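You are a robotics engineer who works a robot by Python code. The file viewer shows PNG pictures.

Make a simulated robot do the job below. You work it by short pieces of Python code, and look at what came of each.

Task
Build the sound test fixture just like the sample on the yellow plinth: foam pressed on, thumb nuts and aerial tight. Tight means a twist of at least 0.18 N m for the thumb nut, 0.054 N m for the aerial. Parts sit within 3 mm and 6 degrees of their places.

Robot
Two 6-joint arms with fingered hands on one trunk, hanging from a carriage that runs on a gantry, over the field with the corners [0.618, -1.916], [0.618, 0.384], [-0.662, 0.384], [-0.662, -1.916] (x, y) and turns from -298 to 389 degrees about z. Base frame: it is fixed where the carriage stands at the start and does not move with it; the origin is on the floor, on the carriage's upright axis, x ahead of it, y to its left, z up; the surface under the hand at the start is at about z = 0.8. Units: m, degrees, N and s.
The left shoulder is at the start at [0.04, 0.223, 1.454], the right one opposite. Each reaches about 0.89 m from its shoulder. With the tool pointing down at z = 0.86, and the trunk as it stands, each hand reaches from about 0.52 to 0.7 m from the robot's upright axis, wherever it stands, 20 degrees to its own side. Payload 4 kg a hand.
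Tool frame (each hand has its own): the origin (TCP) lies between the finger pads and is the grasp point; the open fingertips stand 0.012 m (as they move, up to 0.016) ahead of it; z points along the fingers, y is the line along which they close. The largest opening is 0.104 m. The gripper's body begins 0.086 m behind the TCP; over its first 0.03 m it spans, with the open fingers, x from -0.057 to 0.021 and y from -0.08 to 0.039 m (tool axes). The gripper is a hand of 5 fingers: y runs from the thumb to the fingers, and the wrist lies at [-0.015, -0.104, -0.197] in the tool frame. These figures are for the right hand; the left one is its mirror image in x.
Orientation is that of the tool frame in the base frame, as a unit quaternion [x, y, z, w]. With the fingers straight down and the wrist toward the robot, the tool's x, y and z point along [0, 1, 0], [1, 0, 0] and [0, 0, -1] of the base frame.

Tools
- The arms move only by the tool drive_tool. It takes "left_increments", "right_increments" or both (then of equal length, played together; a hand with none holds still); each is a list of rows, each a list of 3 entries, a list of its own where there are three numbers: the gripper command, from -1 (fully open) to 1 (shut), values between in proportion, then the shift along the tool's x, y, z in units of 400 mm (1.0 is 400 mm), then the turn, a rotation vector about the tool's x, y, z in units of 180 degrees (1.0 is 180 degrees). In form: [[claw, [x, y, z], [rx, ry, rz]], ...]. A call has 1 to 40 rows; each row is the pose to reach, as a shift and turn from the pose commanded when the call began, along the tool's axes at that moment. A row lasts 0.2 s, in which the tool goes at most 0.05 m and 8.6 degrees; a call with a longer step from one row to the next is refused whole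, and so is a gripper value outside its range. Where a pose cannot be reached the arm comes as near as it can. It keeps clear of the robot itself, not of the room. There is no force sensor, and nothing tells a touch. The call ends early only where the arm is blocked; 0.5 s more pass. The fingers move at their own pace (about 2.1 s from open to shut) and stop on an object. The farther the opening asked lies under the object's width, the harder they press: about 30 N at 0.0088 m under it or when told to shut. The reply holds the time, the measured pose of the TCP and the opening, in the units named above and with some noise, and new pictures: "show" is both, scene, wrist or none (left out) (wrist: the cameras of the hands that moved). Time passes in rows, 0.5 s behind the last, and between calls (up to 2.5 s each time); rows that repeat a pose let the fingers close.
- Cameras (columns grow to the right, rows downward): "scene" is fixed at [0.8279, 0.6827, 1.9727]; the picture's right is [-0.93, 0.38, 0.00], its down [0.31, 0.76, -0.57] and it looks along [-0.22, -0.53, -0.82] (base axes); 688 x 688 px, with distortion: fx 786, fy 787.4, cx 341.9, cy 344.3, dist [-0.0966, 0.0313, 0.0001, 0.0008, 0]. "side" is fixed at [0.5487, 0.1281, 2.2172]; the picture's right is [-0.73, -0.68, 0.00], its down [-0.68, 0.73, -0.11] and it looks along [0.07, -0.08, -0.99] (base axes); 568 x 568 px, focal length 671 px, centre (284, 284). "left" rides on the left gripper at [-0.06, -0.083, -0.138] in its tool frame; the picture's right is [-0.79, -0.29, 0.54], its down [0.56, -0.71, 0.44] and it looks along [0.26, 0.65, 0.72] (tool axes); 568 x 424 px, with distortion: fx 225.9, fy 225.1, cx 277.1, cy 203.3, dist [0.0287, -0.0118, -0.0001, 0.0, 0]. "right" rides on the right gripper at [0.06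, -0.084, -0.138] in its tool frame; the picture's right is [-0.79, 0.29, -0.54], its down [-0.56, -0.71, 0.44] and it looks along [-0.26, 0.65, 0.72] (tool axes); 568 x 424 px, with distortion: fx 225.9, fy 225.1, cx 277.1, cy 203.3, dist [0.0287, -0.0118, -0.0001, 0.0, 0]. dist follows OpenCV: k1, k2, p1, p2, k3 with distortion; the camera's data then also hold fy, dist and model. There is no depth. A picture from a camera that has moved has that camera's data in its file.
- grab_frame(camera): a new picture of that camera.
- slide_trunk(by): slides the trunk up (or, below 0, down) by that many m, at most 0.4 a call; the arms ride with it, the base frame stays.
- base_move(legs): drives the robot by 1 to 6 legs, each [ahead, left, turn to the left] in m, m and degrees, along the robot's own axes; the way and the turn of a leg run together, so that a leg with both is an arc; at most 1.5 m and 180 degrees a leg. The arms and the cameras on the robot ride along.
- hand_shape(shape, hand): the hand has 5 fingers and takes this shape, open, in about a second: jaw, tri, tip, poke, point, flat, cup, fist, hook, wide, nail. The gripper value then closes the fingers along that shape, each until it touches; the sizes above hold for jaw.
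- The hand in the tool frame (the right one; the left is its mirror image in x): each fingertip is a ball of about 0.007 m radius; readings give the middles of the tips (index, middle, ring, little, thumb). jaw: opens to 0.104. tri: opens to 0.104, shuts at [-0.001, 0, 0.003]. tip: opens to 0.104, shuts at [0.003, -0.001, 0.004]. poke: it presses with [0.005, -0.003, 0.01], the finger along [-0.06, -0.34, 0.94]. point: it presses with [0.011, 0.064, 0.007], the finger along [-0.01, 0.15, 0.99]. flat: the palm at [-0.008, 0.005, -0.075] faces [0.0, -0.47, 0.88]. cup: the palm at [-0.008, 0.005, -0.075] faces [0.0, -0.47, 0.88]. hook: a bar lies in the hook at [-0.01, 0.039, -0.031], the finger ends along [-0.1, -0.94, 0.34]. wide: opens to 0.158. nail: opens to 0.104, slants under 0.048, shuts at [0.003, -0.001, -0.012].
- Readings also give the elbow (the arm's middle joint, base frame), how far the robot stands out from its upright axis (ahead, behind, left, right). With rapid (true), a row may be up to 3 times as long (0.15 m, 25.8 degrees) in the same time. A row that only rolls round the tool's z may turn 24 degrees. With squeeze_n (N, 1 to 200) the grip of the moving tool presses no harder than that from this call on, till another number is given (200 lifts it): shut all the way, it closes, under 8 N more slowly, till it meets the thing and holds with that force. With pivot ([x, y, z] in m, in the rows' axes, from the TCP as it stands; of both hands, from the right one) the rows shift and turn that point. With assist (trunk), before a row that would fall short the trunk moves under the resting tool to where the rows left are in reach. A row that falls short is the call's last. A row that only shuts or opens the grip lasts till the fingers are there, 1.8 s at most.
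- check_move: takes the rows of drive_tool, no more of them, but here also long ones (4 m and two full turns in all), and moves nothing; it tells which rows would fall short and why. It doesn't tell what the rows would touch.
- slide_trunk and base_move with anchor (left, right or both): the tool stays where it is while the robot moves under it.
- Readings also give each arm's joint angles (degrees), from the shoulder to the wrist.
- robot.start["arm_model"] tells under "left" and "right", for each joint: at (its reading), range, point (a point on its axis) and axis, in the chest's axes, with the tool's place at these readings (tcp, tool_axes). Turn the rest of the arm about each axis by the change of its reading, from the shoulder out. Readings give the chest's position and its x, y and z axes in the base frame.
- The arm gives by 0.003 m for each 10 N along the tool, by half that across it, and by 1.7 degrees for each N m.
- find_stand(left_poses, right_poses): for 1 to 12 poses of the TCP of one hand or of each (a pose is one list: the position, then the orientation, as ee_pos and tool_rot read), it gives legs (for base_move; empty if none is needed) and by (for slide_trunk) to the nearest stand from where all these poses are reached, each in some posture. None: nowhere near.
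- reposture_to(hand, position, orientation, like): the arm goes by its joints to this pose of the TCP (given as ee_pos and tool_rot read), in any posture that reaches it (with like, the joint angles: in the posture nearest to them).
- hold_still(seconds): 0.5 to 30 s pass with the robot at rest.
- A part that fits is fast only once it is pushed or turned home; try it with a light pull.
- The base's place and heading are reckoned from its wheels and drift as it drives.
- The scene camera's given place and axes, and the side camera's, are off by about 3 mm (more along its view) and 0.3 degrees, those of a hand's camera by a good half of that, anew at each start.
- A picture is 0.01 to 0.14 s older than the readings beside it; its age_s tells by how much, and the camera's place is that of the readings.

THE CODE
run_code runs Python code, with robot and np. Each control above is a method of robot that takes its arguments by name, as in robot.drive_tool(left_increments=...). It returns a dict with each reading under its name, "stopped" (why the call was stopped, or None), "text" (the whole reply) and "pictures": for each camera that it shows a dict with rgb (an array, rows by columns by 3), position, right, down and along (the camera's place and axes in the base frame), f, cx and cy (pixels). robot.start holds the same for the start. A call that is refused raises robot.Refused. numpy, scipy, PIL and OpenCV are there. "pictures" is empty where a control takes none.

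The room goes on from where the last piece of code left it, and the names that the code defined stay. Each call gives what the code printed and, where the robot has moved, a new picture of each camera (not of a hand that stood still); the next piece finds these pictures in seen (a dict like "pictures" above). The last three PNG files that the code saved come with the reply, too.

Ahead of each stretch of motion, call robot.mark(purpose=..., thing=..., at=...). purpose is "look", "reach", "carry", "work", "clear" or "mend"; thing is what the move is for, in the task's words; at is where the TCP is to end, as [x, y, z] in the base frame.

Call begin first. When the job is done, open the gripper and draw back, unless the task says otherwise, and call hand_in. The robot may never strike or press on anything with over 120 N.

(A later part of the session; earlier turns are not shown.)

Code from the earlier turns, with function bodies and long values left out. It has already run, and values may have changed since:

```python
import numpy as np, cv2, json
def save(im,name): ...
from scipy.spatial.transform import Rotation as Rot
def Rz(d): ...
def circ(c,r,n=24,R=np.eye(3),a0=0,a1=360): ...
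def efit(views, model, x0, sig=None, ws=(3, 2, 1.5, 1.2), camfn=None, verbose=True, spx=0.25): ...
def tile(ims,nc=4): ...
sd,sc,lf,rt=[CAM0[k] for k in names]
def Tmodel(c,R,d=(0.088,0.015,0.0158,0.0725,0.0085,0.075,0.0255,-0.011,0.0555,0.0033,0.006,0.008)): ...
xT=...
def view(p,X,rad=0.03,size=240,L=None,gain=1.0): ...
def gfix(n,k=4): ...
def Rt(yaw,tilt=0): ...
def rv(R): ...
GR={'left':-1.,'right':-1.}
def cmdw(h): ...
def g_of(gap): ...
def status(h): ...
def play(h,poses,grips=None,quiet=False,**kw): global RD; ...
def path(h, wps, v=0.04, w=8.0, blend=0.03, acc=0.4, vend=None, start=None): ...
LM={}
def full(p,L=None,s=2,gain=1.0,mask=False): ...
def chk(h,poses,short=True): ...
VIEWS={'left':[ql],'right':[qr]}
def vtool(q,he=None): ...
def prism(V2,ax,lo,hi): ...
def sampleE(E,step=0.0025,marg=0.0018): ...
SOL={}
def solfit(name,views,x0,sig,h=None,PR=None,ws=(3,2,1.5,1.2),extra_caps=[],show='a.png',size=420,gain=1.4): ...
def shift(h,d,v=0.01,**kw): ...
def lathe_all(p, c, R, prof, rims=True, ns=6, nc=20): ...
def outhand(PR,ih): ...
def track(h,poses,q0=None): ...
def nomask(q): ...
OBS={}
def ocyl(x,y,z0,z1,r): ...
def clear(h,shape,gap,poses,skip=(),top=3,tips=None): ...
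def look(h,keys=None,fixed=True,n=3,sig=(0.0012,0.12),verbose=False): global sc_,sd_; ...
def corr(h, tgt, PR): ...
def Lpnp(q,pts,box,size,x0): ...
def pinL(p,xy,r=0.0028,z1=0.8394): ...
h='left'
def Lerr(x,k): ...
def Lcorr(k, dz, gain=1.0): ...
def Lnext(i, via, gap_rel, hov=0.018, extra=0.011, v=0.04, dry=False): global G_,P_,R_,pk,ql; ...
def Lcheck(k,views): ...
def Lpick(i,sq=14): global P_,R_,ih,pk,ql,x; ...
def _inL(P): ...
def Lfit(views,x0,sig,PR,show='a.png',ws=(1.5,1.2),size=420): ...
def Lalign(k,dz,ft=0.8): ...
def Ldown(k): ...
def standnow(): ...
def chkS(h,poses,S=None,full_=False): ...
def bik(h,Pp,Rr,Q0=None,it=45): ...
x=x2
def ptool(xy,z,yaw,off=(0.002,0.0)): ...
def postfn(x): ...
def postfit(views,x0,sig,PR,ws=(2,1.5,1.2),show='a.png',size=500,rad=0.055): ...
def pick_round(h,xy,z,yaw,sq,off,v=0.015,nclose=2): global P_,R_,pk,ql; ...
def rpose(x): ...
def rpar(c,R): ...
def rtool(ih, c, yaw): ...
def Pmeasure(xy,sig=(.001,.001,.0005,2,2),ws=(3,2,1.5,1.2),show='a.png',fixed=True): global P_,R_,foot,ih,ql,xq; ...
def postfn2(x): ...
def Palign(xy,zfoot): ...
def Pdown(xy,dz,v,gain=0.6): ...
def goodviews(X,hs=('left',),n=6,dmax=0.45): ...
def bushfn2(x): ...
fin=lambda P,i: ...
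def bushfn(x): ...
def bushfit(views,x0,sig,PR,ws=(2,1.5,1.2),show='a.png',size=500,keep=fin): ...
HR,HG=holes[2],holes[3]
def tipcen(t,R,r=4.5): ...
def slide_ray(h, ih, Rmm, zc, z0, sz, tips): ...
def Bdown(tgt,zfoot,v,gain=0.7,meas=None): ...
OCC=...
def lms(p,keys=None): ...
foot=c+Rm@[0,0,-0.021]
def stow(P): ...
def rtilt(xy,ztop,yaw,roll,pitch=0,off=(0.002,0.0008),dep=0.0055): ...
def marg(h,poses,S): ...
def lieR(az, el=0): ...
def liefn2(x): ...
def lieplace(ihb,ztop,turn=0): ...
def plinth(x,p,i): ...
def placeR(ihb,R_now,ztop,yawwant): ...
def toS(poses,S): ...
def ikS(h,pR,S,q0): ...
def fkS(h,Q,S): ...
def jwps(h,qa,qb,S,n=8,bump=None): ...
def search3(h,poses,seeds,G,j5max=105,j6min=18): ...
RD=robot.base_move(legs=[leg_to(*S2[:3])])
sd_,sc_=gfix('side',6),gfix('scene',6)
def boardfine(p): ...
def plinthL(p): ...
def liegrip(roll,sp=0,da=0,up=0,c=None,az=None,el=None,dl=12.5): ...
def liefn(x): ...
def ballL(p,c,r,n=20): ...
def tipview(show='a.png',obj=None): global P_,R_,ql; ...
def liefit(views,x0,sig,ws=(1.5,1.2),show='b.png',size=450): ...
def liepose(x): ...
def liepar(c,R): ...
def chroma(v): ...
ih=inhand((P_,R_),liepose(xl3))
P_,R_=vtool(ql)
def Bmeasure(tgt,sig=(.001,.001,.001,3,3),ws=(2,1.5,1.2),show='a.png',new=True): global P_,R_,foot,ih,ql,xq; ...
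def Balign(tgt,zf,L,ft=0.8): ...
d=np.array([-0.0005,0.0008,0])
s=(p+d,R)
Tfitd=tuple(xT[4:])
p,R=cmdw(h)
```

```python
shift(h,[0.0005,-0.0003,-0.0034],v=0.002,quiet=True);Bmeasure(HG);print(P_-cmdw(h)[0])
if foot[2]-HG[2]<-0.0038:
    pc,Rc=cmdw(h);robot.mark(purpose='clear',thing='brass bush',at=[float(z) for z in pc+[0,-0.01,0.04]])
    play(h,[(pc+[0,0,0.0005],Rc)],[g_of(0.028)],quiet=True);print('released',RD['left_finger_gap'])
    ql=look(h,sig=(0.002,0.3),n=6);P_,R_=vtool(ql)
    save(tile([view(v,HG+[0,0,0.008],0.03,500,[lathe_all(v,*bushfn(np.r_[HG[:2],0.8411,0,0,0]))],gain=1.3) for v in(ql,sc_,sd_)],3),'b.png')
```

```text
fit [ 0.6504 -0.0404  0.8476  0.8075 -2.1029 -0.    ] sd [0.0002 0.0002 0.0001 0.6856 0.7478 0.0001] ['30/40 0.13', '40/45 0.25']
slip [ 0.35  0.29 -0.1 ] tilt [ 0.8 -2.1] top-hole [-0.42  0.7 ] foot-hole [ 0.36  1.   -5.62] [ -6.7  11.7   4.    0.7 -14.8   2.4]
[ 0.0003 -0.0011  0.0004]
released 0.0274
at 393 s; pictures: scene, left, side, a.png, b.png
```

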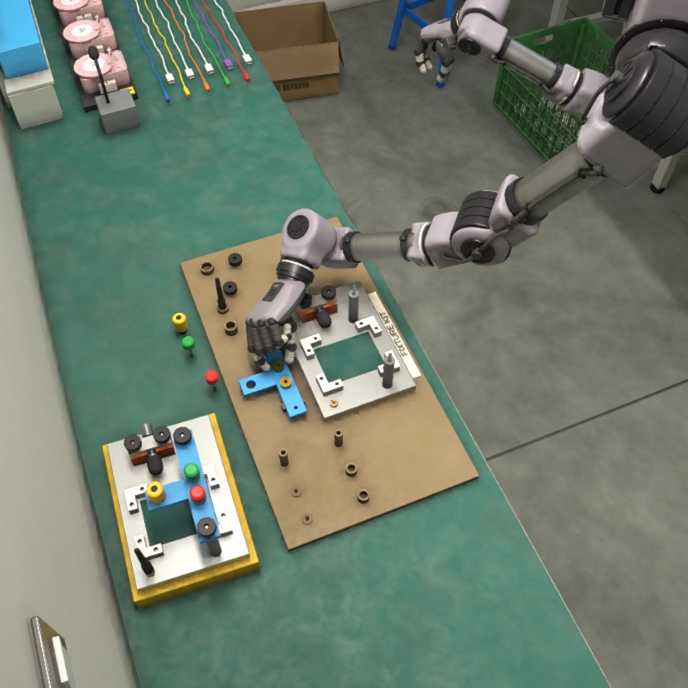

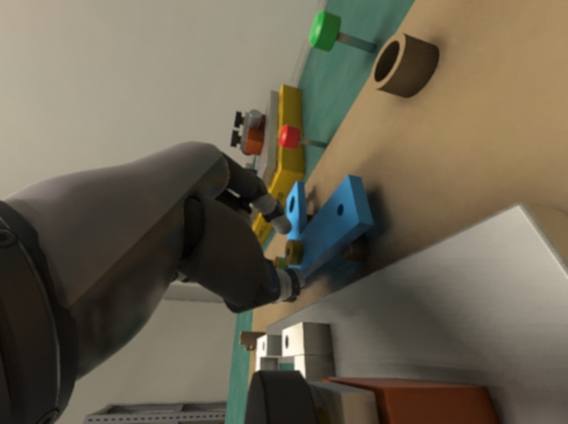

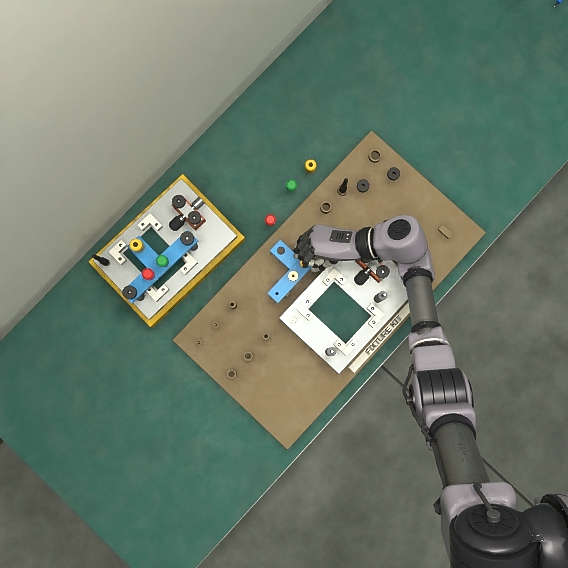

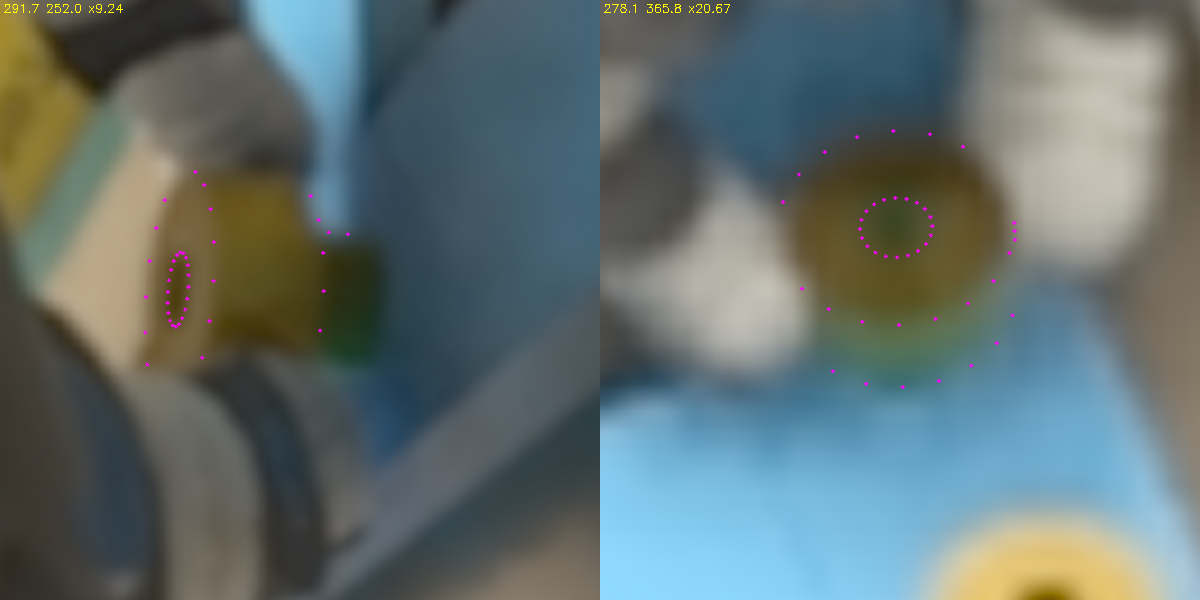

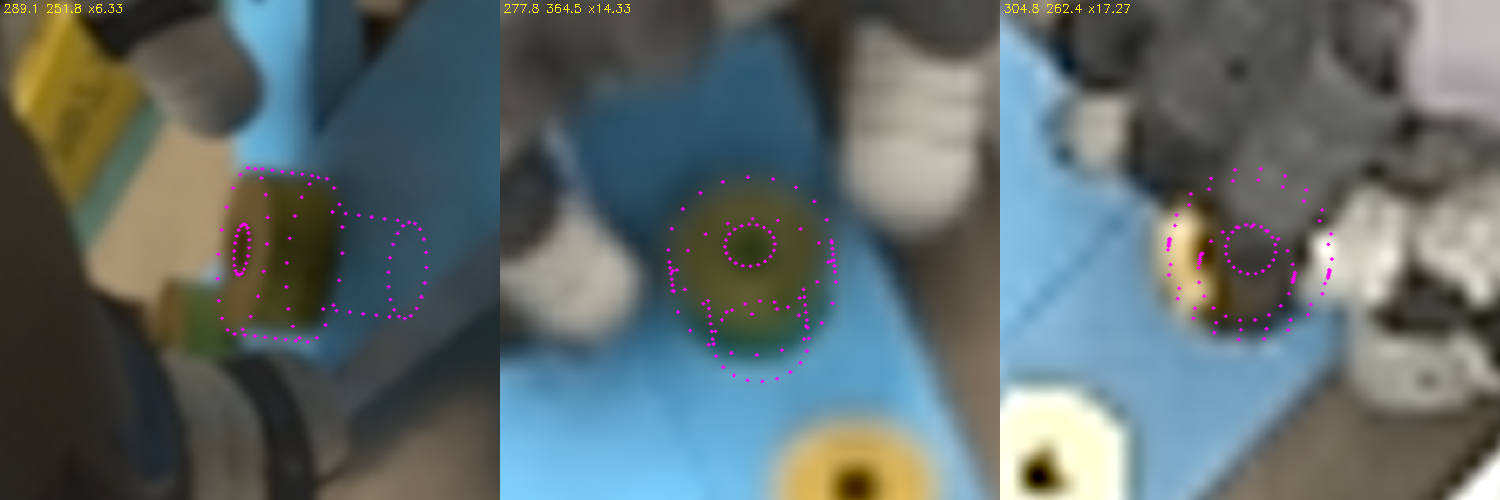

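```python
OBS['bushG']=ocyl(*HG[:2],0.832,0.8415,0.01);OCC.append('bushG')
VT=[(-.0152,-.0881),(.0152,-.0881),(.0152,-.0124),(.0725,-.0124),(.0725,.0198),(.0152,.0198),(.0152,.0881),(-.0152,.0881)]
def mkT(th):
    E=prism(VT,2,-th,0)
    return dict(L=sampleE(E,0.004,0.002)+[circ(np.array([0,s*0.0749,0]),0.003,12) for s in(1,-1)]+[circ(np.array([0.0555,0.0037,0]),0.0081,18)],
      B=[((-.0152,-.0881,-th),(.0152,.0881,0)),((0,-.0124,-th),(.0725,.0198,0)),((-.0105,.015,0),(.0105,.036,.0095)),((-.0105,-.0215,0),(.0105,-.0005,.0095))],rad=0.1)
vs=[VIEWS['left'][-2],VIEWS['left'][11-3],VIEWS['left'][4]]
ims=[]
for v in vs[:1]+[VIEWS['left'][i] for i in(2,3,13)]+[sc,sd]:
    Lx=sum([[(a+np.array(xT[:3]),b) for a,b in mkT(0.008)['L']]],[]);ims.append(view(v,np.array(xT[:3])+[0.05,0,-0.008],0.045,400,Lx,gain=1.6))
save(tile(ims,3),'a.png')
g_=goodviews(np.array(xT[:3])+[0.07,0,-0.01],hs=('left','right'),n=12);save(tile([view(c,np.array(xT[:3])+[0.055,0,-0.008],0.04,300,gain=1.7) for a,b,c in g_],4),'b.png');print([b for a,b,c in g_])
```

```text
[('left', 4), ('left', 3), ('right', 76), ('right', 75), ('right', 70), ('left', 16), ('left', 54), ('left', 50), ('left', 66), ('left', 13), ('left', 10), ('left', 5)]
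at 393 s; pictures: a.png, b.png
```

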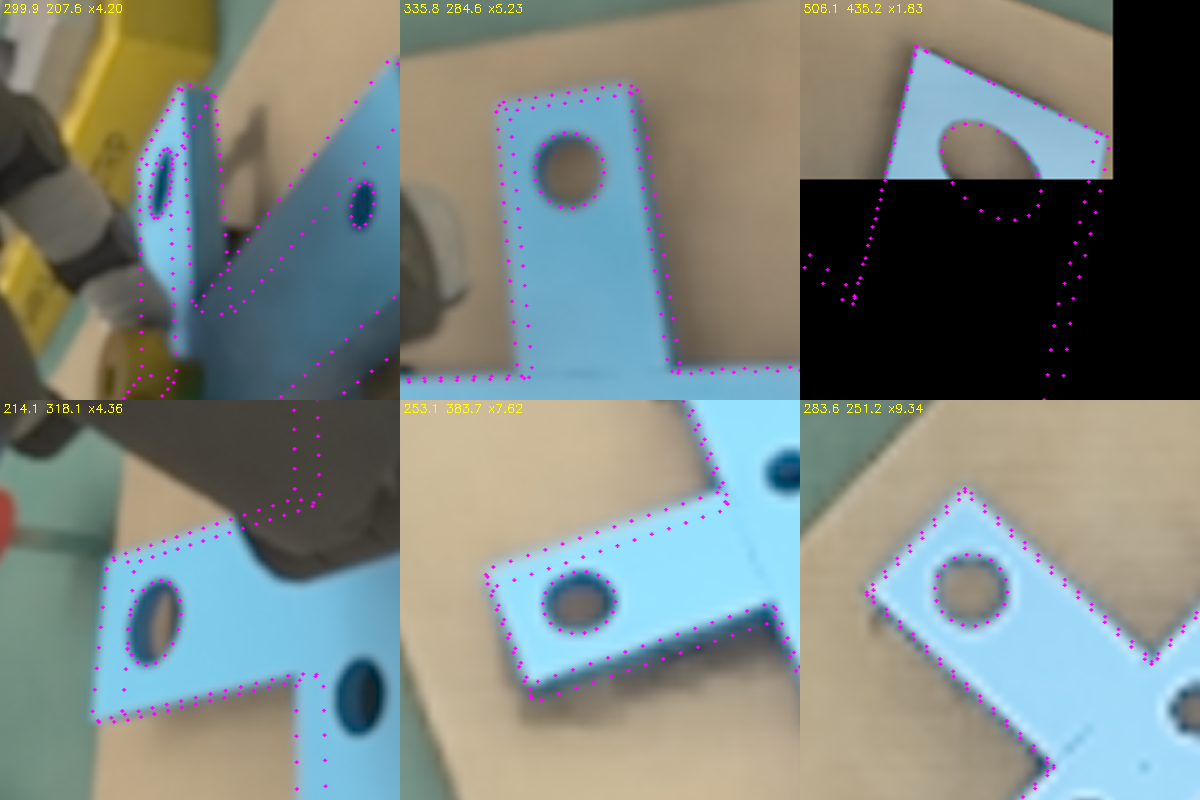

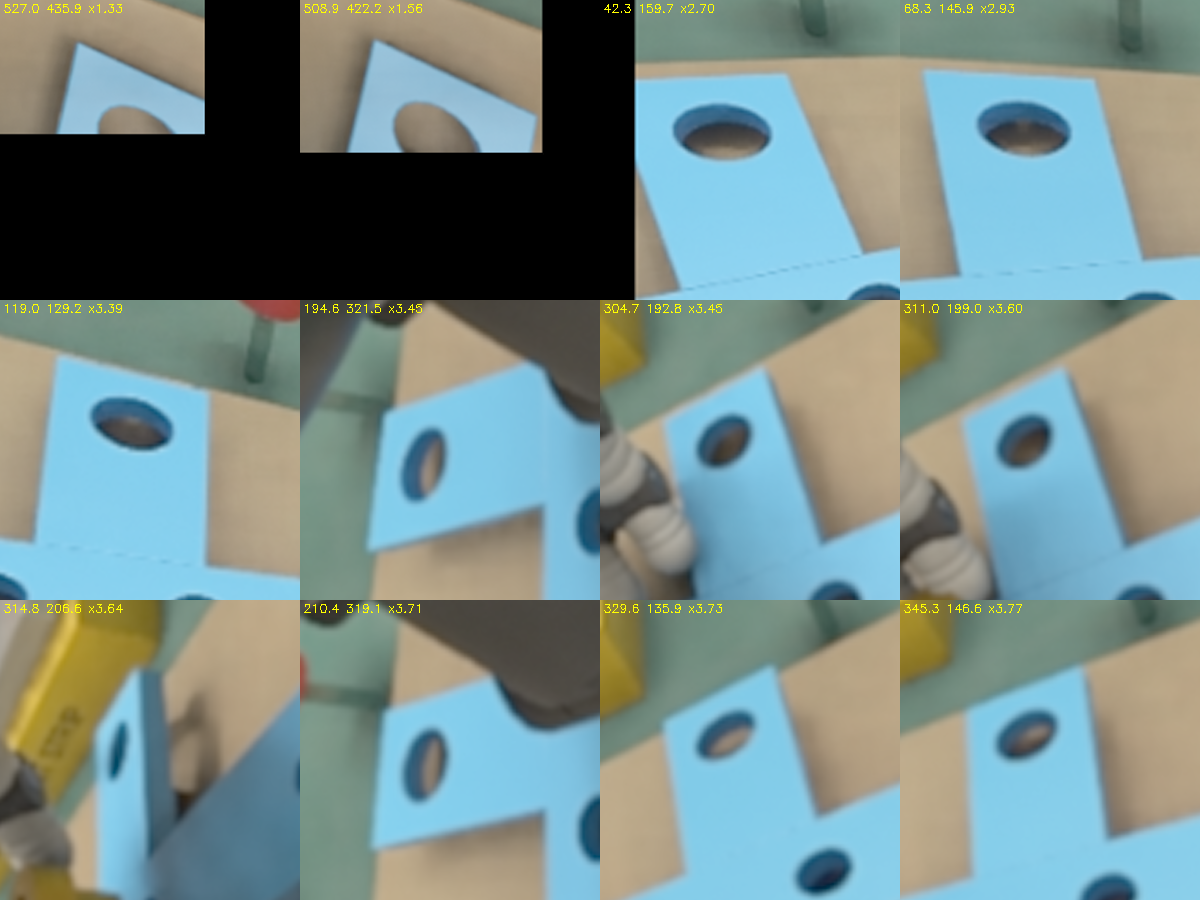

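```python
import inspect, types
names=[k for k,v in globals().items() if isinstance(v,types.FunctionType)]
print(names)
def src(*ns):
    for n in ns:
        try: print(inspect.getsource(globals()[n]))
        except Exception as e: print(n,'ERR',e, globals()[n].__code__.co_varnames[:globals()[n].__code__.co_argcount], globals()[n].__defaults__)
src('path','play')
```

```text
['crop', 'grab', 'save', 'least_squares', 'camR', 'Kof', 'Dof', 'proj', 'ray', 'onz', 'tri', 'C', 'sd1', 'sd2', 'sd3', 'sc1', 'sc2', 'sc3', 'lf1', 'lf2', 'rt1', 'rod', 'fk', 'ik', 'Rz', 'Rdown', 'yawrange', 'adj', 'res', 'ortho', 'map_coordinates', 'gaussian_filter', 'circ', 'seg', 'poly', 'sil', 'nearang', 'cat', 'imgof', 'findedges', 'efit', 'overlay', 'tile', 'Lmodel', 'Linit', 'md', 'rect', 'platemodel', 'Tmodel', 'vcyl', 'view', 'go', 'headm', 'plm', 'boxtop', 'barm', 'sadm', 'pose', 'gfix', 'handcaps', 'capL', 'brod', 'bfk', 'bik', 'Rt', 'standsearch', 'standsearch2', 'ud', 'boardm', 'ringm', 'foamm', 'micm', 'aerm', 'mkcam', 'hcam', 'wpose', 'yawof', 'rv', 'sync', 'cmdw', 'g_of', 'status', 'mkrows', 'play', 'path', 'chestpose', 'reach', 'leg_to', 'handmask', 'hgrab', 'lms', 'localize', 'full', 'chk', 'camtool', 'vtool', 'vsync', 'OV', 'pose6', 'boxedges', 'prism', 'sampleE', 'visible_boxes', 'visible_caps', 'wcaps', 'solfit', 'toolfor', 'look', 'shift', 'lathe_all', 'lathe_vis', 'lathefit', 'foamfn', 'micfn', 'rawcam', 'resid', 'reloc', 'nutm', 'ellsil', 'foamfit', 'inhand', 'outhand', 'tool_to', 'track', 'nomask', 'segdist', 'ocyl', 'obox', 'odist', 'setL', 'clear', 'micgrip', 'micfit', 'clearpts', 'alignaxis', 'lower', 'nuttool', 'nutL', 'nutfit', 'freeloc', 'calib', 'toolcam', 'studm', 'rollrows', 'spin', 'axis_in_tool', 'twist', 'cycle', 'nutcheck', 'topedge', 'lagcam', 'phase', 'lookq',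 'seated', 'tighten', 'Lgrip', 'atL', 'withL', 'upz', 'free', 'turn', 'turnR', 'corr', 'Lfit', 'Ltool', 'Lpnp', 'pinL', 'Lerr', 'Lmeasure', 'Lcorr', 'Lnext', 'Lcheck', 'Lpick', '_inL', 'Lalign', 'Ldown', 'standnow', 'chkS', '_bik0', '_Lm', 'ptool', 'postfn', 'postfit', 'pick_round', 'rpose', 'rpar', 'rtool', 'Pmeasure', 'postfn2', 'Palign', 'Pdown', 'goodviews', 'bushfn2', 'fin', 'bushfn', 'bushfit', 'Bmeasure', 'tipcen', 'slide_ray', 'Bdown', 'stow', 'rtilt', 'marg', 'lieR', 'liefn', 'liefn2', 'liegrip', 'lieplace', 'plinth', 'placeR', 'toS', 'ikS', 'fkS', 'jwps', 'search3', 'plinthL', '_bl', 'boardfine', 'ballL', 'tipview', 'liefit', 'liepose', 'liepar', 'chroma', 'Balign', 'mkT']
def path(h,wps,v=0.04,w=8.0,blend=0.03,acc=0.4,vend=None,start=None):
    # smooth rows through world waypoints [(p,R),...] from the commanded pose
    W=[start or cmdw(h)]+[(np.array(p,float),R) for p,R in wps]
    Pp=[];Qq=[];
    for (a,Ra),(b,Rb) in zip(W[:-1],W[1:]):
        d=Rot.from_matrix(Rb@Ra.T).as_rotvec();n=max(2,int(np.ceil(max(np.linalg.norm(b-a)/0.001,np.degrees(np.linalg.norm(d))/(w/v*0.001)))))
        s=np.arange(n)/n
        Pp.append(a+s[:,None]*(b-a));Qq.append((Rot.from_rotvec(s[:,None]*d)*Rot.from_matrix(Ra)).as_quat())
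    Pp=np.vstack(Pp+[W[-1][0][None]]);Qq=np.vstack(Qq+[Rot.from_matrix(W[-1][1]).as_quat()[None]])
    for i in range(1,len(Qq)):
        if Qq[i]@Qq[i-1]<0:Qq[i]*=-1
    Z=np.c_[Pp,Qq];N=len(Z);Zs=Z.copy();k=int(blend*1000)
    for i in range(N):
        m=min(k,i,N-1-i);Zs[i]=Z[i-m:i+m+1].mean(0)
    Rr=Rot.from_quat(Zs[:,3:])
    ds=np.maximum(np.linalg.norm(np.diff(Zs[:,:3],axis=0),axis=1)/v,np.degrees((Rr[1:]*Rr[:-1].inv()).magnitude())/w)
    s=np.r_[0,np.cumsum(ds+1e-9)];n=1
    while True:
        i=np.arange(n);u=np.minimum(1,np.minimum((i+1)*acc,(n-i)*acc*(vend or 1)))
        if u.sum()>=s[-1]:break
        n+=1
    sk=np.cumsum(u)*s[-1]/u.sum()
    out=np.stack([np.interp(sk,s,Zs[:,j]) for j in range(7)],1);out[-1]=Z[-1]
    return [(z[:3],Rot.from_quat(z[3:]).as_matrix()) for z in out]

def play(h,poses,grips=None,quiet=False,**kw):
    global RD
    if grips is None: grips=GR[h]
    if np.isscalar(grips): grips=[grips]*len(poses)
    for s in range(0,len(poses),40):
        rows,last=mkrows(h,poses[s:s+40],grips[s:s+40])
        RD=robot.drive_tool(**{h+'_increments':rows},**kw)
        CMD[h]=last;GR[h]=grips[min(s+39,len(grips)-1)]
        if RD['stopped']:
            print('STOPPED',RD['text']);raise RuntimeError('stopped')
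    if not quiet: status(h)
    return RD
at 393 s; pictures: none, as the robot has not moved
```

```python
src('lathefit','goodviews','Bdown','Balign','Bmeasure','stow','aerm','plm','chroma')
print(list(LM),list(OBS),OCC,list(SOL))
print(xT,VT)
print(RD['text'])
sd_=gfix('side');sc_=gfix('scene')
save(full(sd_,s=2),'a.png');save(full(sc_,s=2),'b.png')
```

```text
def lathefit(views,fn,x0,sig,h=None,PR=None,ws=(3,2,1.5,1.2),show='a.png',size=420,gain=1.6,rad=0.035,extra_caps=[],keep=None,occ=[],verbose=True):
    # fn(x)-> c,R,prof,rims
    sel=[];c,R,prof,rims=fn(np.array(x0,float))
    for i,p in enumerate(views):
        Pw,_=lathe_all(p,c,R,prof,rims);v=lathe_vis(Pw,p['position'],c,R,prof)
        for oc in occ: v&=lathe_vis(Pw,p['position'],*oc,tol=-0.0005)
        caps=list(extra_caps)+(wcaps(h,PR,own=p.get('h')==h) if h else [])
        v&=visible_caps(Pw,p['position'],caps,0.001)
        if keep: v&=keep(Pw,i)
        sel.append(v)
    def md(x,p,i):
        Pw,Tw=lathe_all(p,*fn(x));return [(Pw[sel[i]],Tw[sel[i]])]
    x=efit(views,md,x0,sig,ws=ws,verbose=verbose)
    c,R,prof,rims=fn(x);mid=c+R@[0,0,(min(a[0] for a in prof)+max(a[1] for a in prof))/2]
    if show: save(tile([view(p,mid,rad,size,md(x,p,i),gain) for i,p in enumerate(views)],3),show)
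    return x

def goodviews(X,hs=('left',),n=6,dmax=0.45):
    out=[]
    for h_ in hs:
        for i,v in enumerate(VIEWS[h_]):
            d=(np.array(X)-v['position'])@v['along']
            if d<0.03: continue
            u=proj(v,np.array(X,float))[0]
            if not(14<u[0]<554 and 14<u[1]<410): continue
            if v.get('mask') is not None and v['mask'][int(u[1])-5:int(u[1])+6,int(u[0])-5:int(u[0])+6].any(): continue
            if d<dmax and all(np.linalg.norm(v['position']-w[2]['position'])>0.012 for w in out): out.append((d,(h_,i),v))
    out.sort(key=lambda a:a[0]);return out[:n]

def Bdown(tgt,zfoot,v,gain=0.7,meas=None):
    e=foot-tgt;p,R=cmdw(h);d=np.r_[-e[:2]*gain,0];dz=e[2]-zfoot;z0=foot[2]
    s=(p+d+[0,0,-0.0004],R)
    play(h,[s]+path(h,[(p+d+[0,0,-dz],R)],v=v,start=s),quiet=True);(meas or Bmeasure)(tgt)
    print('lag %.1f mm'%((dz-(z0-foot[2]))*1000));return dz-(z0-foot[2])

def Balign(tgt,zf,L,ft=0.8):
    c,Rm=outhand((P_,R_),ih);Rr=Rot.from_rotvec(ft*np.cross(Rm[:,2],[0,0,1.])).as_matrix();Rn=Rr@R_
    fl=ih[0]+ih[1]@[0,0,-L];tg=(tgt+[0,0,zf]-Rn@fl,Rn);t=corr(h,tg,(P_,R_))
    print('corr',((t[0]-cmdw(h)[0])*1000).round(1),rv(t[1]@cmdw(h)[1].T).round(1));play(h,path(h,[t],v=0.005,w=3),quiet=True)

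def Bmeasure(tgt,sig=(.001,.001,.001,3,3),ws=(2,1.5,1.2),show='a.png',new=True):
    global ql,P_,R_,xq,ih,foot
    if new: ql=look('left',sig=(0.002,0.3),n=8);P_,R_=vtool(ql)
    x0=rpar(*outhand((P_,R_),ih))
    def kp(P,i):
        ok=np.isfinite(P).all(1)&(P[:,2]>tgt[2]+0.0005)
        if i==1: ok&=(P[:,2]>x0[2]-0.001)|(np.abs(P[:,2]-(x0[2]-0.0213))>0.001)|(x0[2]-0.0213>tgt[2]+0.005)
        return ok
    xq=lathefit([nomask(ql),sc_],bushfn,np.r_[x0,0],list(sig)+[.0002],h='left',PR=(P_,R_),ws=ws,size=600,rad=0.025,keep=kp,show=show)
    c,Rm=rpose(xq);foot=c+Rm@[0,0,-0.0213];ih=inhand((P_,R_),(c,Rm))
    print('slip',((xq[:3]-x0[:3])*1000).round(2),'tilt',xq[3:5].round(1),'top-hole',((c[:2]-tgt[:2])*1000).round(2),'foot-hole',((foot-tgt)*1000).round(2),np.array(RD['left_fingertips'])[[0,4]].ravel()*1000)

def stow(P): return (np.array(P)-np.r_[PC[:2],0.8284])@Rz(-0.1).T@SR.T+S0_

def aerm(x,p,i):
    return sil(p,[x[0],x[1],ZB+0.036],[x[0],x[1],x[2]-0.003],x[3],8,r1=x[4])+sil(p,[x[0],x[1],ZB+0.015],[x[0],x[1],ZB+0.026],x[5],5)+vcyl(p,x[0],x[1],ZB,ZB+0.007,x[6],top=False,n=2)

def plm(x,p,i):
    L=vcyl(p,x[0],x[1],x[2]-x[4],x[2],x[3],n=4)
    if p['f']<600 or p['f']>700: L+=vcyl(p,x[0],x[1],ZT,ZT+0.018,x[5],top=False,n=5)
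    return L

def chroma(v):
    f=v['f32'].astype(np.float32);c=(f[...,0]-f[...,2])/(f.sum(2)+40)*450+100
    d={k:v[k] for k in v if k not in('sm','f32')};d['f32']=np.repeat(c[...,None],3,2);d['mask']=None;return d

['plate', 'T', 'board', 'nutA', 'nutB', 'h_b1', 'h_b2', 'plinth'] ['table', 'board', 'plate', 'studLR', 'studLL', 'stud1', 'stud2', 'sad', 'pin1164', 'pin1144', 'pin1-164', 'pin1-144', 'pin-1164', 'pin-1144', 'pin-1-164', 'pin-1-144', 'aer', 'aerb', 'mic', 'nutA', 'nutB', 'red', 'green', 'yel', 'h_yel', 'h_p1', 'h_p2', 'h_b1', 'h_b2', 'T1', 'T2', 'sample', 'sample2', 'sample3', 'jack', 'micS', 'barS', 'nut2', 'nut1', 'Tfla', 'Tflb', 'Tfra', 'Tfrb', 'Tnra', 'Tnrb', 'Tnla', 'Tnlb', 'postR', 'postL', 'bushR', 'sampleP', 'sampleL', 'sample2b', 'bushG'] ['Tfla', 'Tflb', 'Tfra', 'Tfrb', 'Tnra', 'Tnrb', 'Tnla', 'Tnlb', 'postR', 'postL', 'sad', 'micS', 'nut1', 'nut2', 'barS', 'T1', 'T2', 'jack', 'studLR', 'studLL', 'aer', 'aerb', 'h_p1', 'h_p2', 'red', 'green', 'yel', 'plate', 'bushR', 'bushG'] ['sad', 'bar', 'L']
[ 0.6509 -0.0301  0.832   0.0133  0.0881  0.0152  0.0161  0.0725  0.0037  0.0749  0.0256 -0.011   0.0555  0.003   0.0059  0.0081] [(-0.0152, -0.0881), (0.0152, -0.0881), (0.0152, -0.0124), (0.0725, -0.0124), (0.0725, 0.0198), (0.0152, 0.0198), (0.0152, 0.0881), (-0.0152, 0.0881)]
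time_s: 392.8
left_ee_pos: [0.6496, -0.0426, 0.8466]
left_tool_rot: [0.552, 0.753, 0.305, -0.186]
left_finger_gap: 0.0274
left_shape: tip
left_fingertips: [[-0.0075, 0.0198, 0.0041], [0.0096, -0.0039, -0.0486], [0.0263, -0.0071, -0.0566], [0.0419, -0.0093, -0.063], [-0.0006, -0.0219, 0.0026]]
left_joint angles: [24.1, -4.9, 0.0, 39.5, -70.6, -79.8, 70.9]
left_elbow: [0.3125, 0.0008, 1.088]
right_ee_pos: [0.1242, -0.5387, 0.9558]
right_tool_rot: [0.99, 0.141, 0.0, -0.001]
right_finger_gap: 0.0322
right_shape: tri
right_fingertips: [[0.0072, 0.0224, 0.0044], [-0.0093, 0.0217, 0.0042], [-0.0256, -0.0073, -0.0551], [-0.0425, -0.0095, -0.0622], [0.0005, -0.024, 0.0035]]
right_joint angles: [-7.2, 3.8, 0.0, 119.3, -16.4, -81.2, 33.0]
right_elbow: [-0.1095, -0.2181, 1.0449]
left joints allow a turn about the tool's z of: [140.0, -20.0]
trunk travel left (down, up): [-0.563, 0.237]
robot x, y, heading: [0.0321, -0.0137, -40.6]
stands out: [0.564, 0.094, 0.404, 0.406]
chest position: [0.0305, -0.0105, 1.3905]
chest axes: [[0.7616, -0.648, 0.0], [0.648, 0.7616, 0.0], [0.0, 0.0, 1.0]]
at 393 s; pictures: a.png, b.png
```

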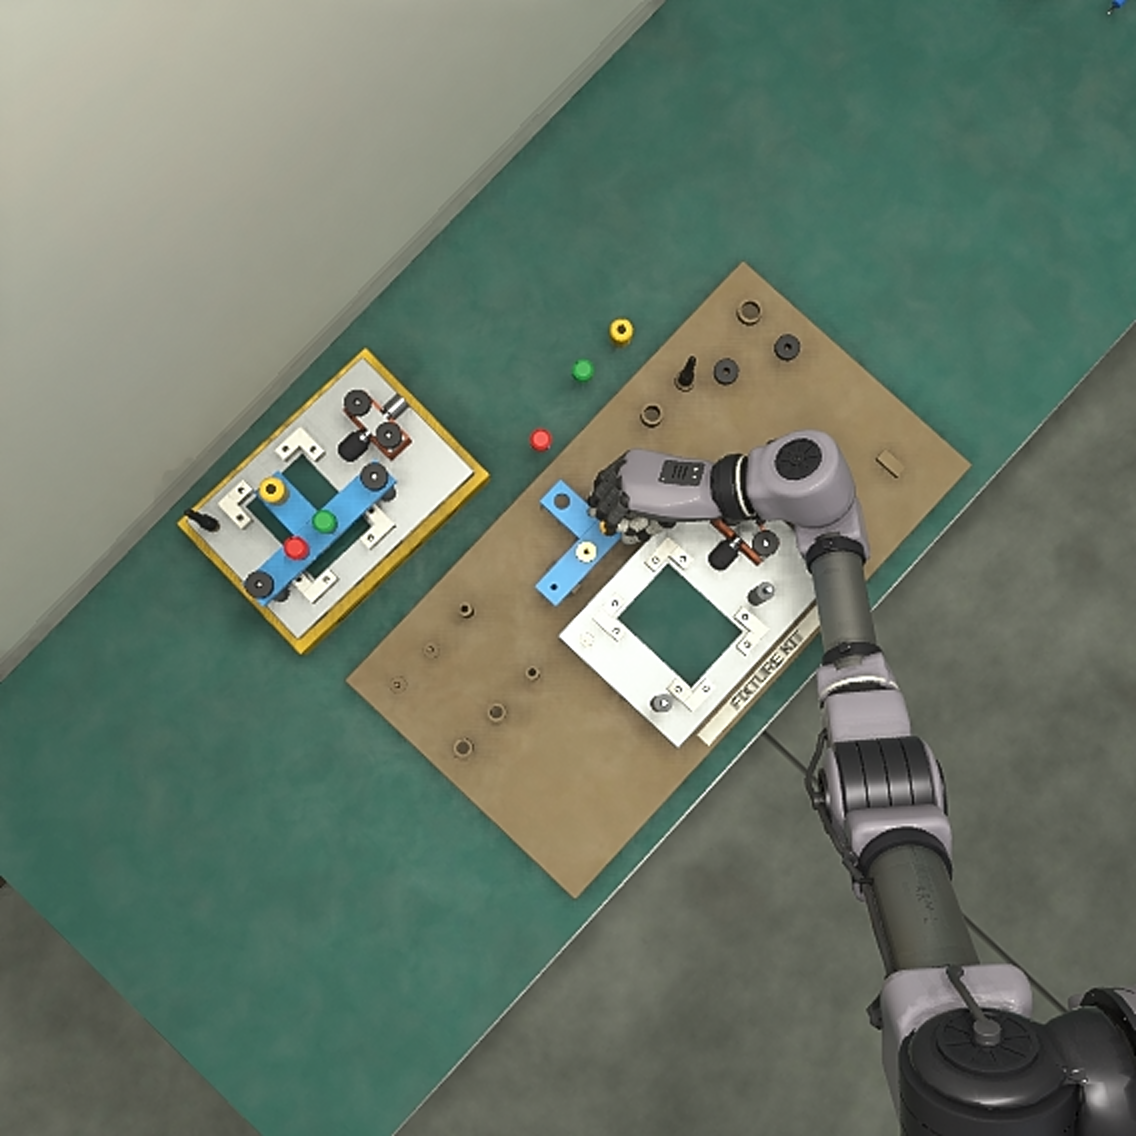

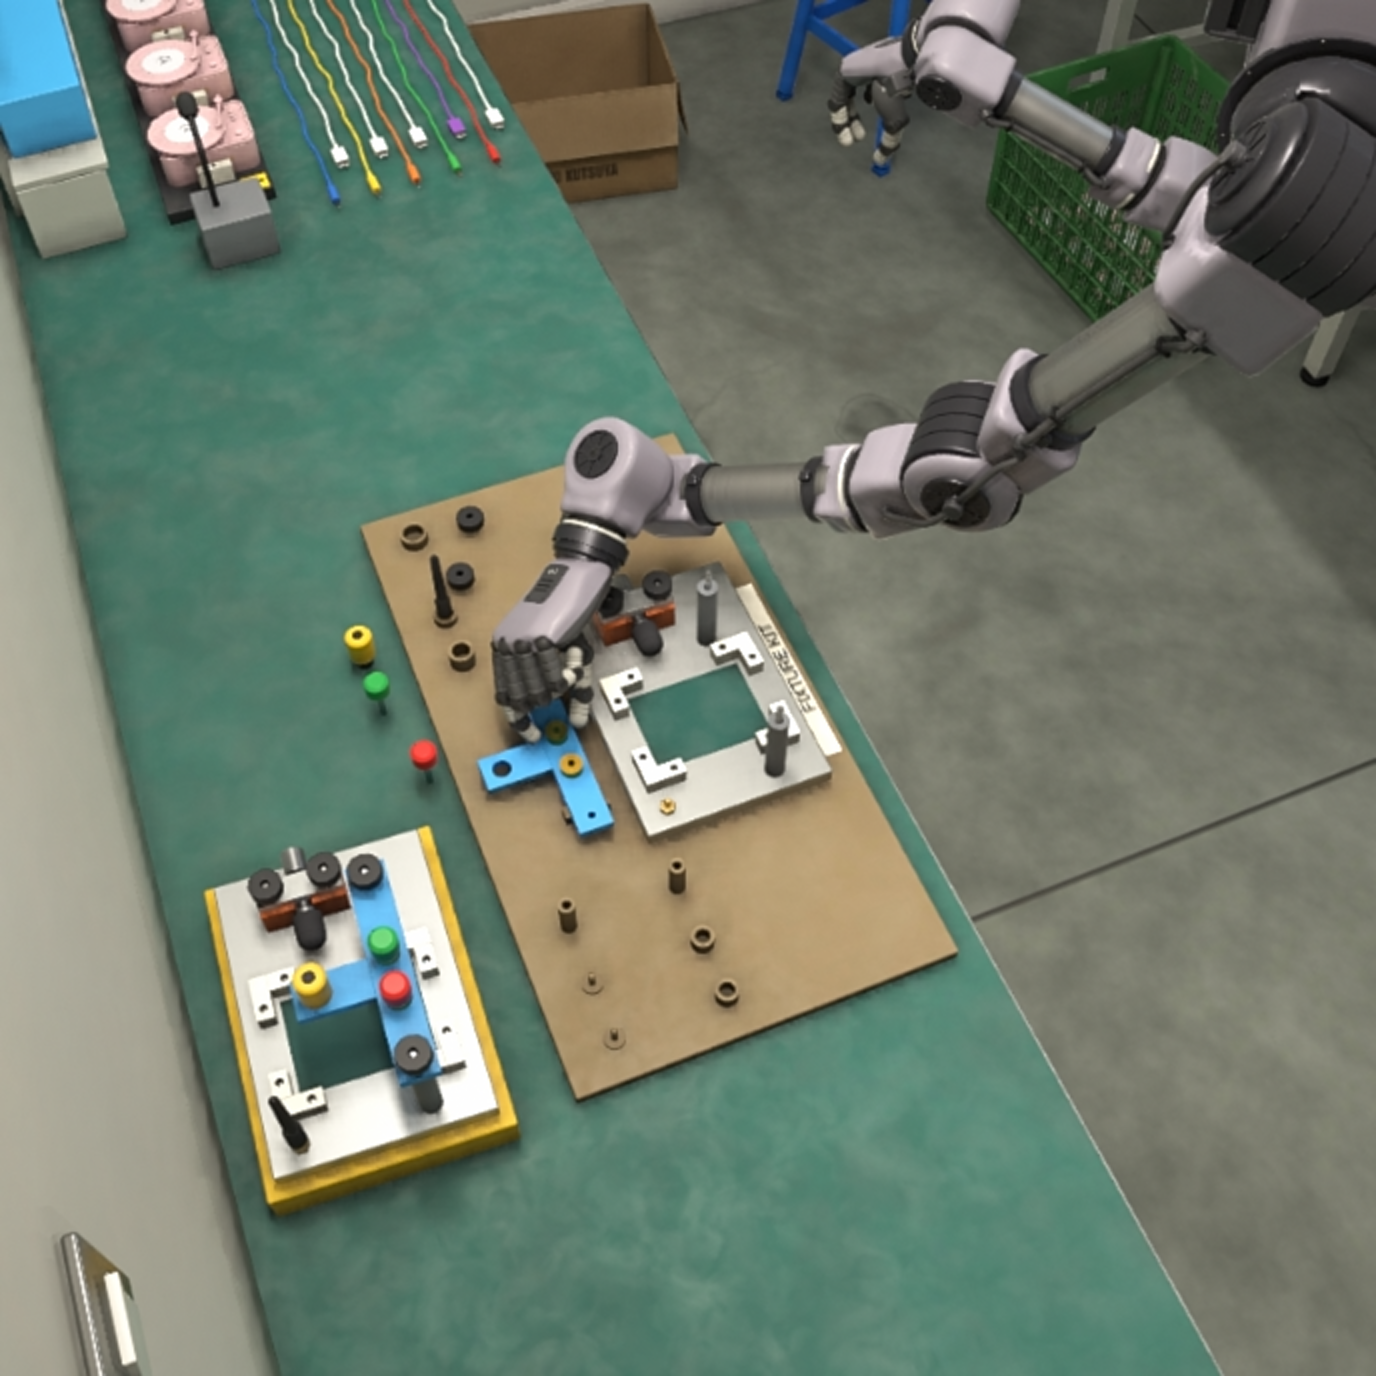

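```python
h='left'
SOL['T']=mkT(0.008)
cT=xT[:3].copy();RT=Rz(xT[3])
gT=np.array([0.029,0.0037,-0.0025])
pkT=(cT+RT@gT,Rt(xT[3]))
p,R=cmdw(h)
hovT=(pkT[0]+[0,0,0.032],pkT[1])
ps=path(h,[(p+[0,0,0.03],R),(hovT[0]+[0,0,0.015],Rot.from_matrix([R,hovT[1]]).mean([0.15,0.85]).as_matrix()),hovT],v=0.022,w=7,blend=0.015)
n=len(ps);gs=[g_of(np.interp(i,[2,n-2],[0.028,0.104])) for i in range(n)]
print(n,[ (i,clear(h,'tip',np.interp(i,[2,n-2],[0.028,0.104]),[ps[i]],top=2)) for i in range(n)])
Q,m=track(h,ps);print(m.round(0));print(chk(h,ps)[:200])
print(clear(h,'tri',0.102,[hovT,pkT],top=5))
cM=np.array([0.48975,-0.0157,0.9124]);plT=(cM+gT,Rt(0.04))
print(marg(h,[pkT,(pkT[0]+[0,0,0.12],pkT[1]),(plT[0]+[0,0,0.04],plT[1]),plT],standnow()))
print(chkS(h,[pkT,(pkT[0]+[0,0,0.12],pkT[1]),(plT[0]+[0,0,0.04],plT[1]),plT]))
print(OBS['T1'],OBS['T2'])
```

```text
10 [(0, [('bushG', 5.5, 'th0'), ('T1', 8.7, 'th0')]), (1, [('bushG', 16.3, 'th0'), ('T1', 23.6, 'th0')]), (2, [('bushG', 21.5, 'th0'), ('T1', 30.3, 'th0')]), (3, [('bushG', 21.6, 'th0'), ('T1', 30.0, 'th0')]), (4, [('bushG', 22.3, 'th0'), ('T1', 30.3, 'th0')]), (5, [('bushG', 23.6, 'th0'), ('T1', 31.1, 'th0')]), (6, [('bushG', 25.4, 'th0'), ('Tfra', 30.6, 'th0')]), (7, [('bushG', 26.6, 'th0'), ('Tfra', 29.1, 'th0')]), (8, [('red', 20.2, 'idx0'), ('Tfra', 21.9, 'th0')]), (9, [('red', 17.4, 'idx0'), ('Tfra', 19.0, 'th0')])]
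[ 9. 10. 10. 11. 13. 15. 17. 20. 22. 23.]
every row is in reach
left fingertips at the last pose, as now bent (base frame): [[0.699, -0.035, 0.856], [0.675, -0.018, 0.909], [0.672, -0.002, 0.917], [0.67, 0.014, 0.924], [0.657, -0.028, 0.858]]
[('plate', 0.5, 'th0'), ('T2', 5.5, 'mid0'), ('board', 6.2, 'idx0'), ('T1', 7.2, 'th0'), ('red', 12.9, 'idx1')]
([22, 26, 4, 5], array([-15.,  -5.,   0., 116., -28., -72.,  39.]))
ok
('b', array([ 0.6509, -0.0301,  0.832 ]), array([[1., 0., 0.],
       [0., 1., 0.],
       [0., 0., 1.]]), array([-0.015, -0.088, -0.02 ]), array([0.015, 0.088, 0.   ])) ('b', array([ 0.6509, -0.0301,  0.832 ]), array([[1., 0., 0.],
       [0., 1., 0.],
       [0., 0., 1.]]), array([ 0.    , -0.0123, -0.02  ]), array([0.0725, 0.0197, 0.    ]))
at 393 s; pictures: scene, side
```

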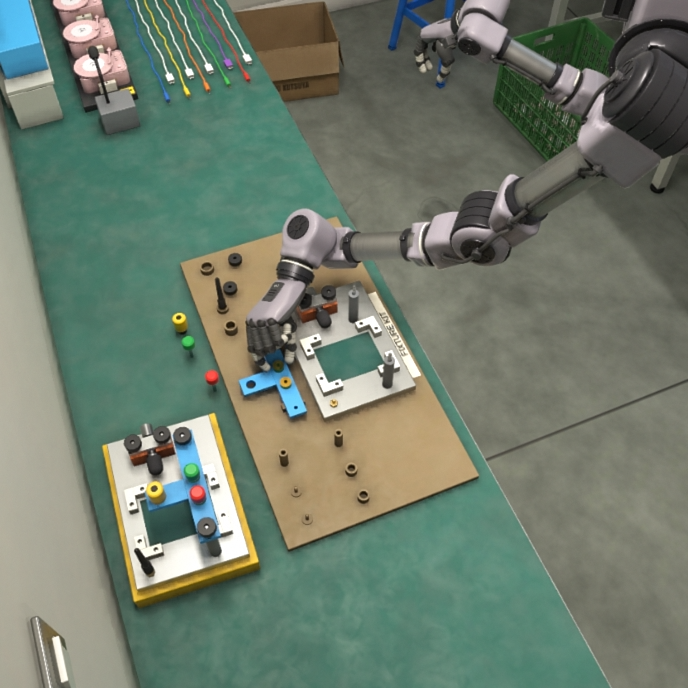

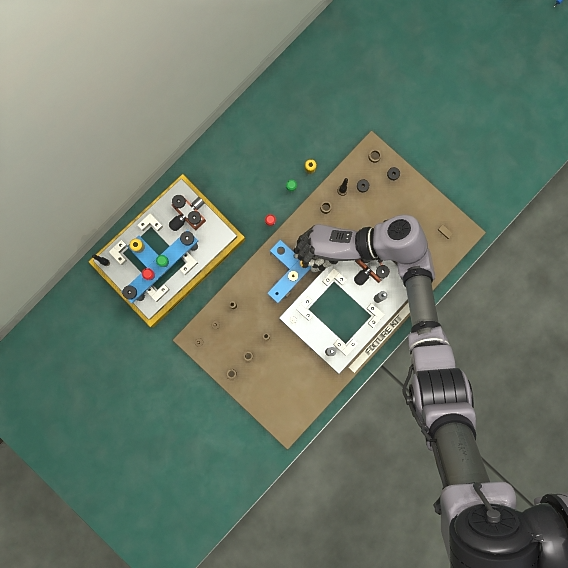

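```python
print(OBS['plate'])
robot.mark(purpose='reach',thing='blue T bridge',at=[float(a) for a in pkT[0]])
hov1=(pkT[0]+[0,0,0.036],pkT[1])
ps=path(h,[(p+[0,0,0.03],R),(hovT[0]+[0,0,0.015],Rot.from_matrix([R,hovT[1]]).mean([0.15,0.85]).as_matrix()),hov1],v=0.018,w=7,blend=0.015)
n=len(ps);gs=[g_of(np.interp(i,[2,n-2],[0.028,0.104])) for i in range(n)]
play(h,ps,gs)
RD=robot.hand_shape(shape='tri',hand='left');GR[h]=-1.0
status(h);print(RD['left_fingertips'])
ql=look(h,sig=(0.002,0.3),n=6,verbose=True);P_,R_=vtool(ql)
print(((P_-cmdw(h)[0])*1000).round(2),rv(R_@cmdw(h)[1].T).round(2))
save(full(ql,lms(ql),s=2,gain=1.3),'a.png')
```

```text
('b', array([ 0.5289, -0.0154,  0.8284]), array([[1., 0., 0.],
       [0., 1., 0.],
       [0., 0., 1.]]), array([-0.084, -0.154, -0.02 ]), array([0.084, 0.094, 0.   ]))
left t=395.3 pos [ 0.6801 -0.0282  0.8658] yaw -0.01 z-axis [ 0.0014  0.0042 -1.    ] | meas-cmd mm [ 0.25 -1.77  0.31] deg [ 0.24 -0.08 -0.02] gap 0.0816 stopped None
left t=396.3 pos [ 0.6804 -0.028   0.8661] yaw 0.07 z-axis [-0.      0.0057 -1.    ] | meas-cmd mm [ 0.55 -1.57  0.61] deg [0.32 0.   0.06] gap 0.0939 stopped None
[[-0.0105, 0.057, 0.0043], [0.0105, 0.0524, 0.0038], [0.0262, -0.007, -0.0545], [0.0422, -0.009, -0.0614], [0.0006, -0.0592, 0.0002]]
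loc dpos mm [ 1.84 -0.08  0.14] deg [0.074 0.169 0.031] n 180 med 0.12
[ 0.93 -1.48  0.52] [0.12 0.25 0.01]
at 401 s; pictures: scene, left, side, a.png
```

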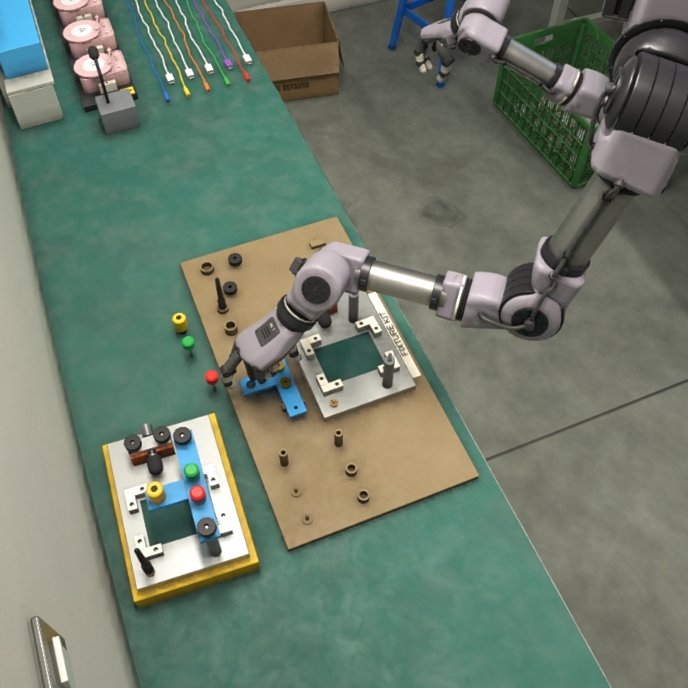

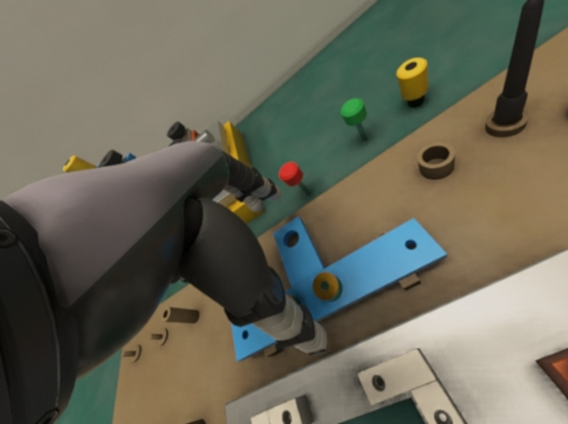

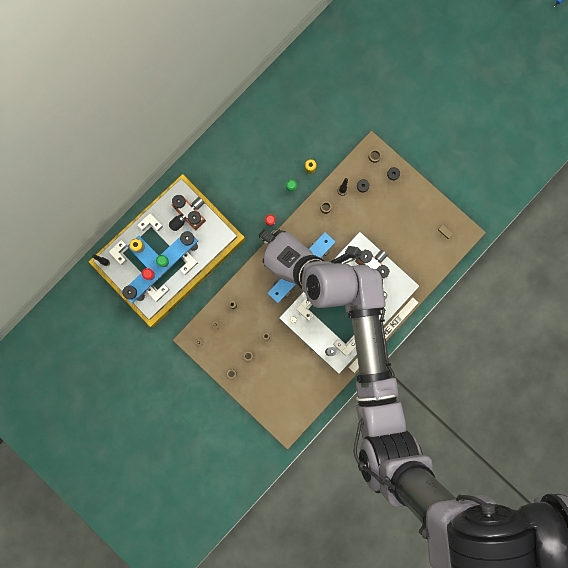

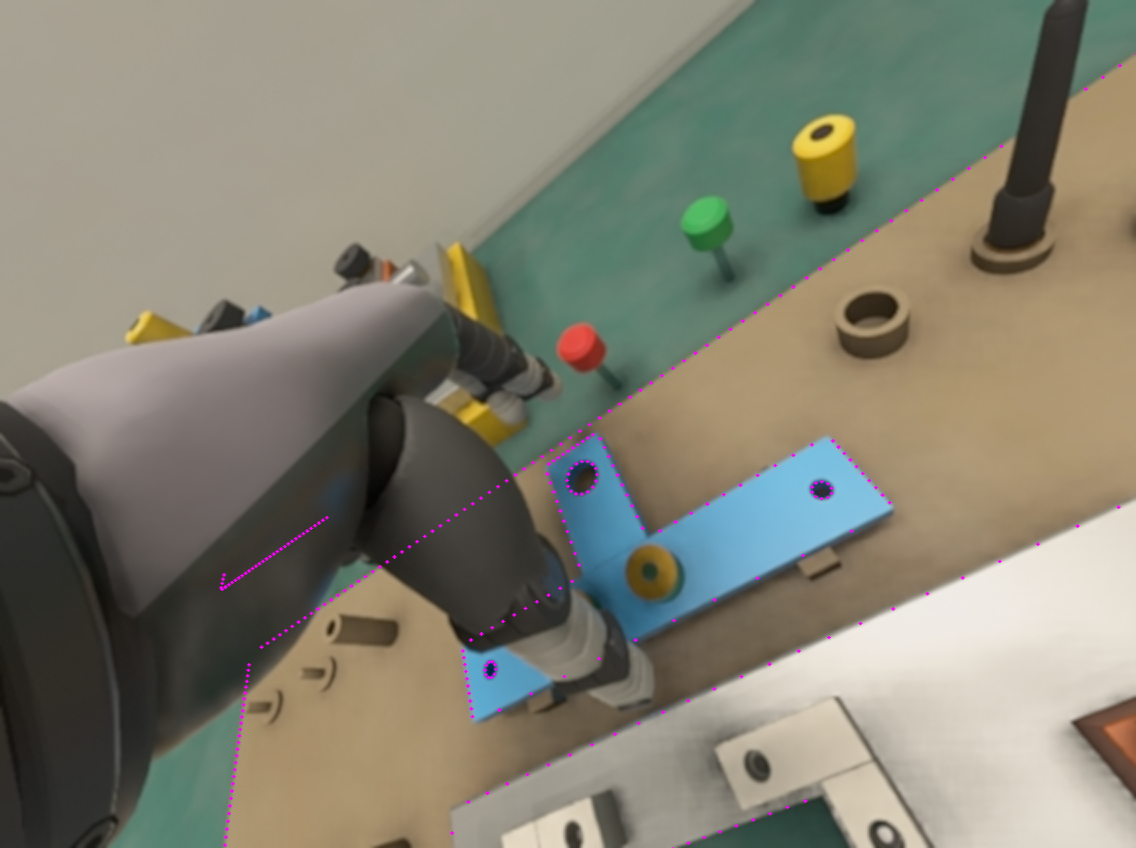

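```python
r=robot.grab_frame(camera='left');print(r['left_fingertips'],r['left_finger_gap'])
ql=look(h,keys=['plate','board','h_b1','h_b2'],sig=(0.002,0.3),n=6,verbose=True);P2,R2=vtool(ql);print(((P2-P_)*1000).round(2))
x=solfit('T',[nomask(ql),sd_,sc_],np.r_[xT[:4],0,0],[.001,.001,.001,1,1,1],h,(P_,R_),size=500)
print((x[:3]-xT[:3])*1000)
```

```text
Traceback (most recent call last):
  File "code199", line 2, in <module>
    r=robot.grab_frame(camera='left');print(r['left_fingertips'],r['left_finger_gap'])
                                            ~^^^^^^^^^^^^^^^^^^^
KeyError: 'left_fingertips'
at 403 s; pictures: none, as the robot has not moved
```

```python
print(r.keys())
ql=look(h,keys=['plate','board','h_b1','h_b2'],sig=(0.002,0.3),n=6,verbose=True);P2,R2=vtool(ql);print(((P2-P_)*1000).round(2))
x=solfit('T',[nomask(ql),sd_,sc_],np.r_[xT[:4],0,0],[.001,.001,.001,1,1,1],h,(P_,R_),size=500)
print((x[:3]-xT[:3])*1000)
```

```text
dict_keys(['stopped', 'text', 'taken', 'pictures'])
loc dpos mm [ 2.19 -2.16  0.47] deg [0.182 0.272 0.045] n 89 med 0.07
[ 0.08 -1.79  0.3 ]
fit [ 0.6508 -0.031   0.8327 -0.1236 -1.0765  2.6145] sd [0.     0.0001 0.0002 0.0487 0.1527 0.1982] ['118/179 0.23', '91/91 0.27', '135/158 0.21']
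[-0.0878 -0.8728  0.7821]
at 410 s; pictures: a.png
```

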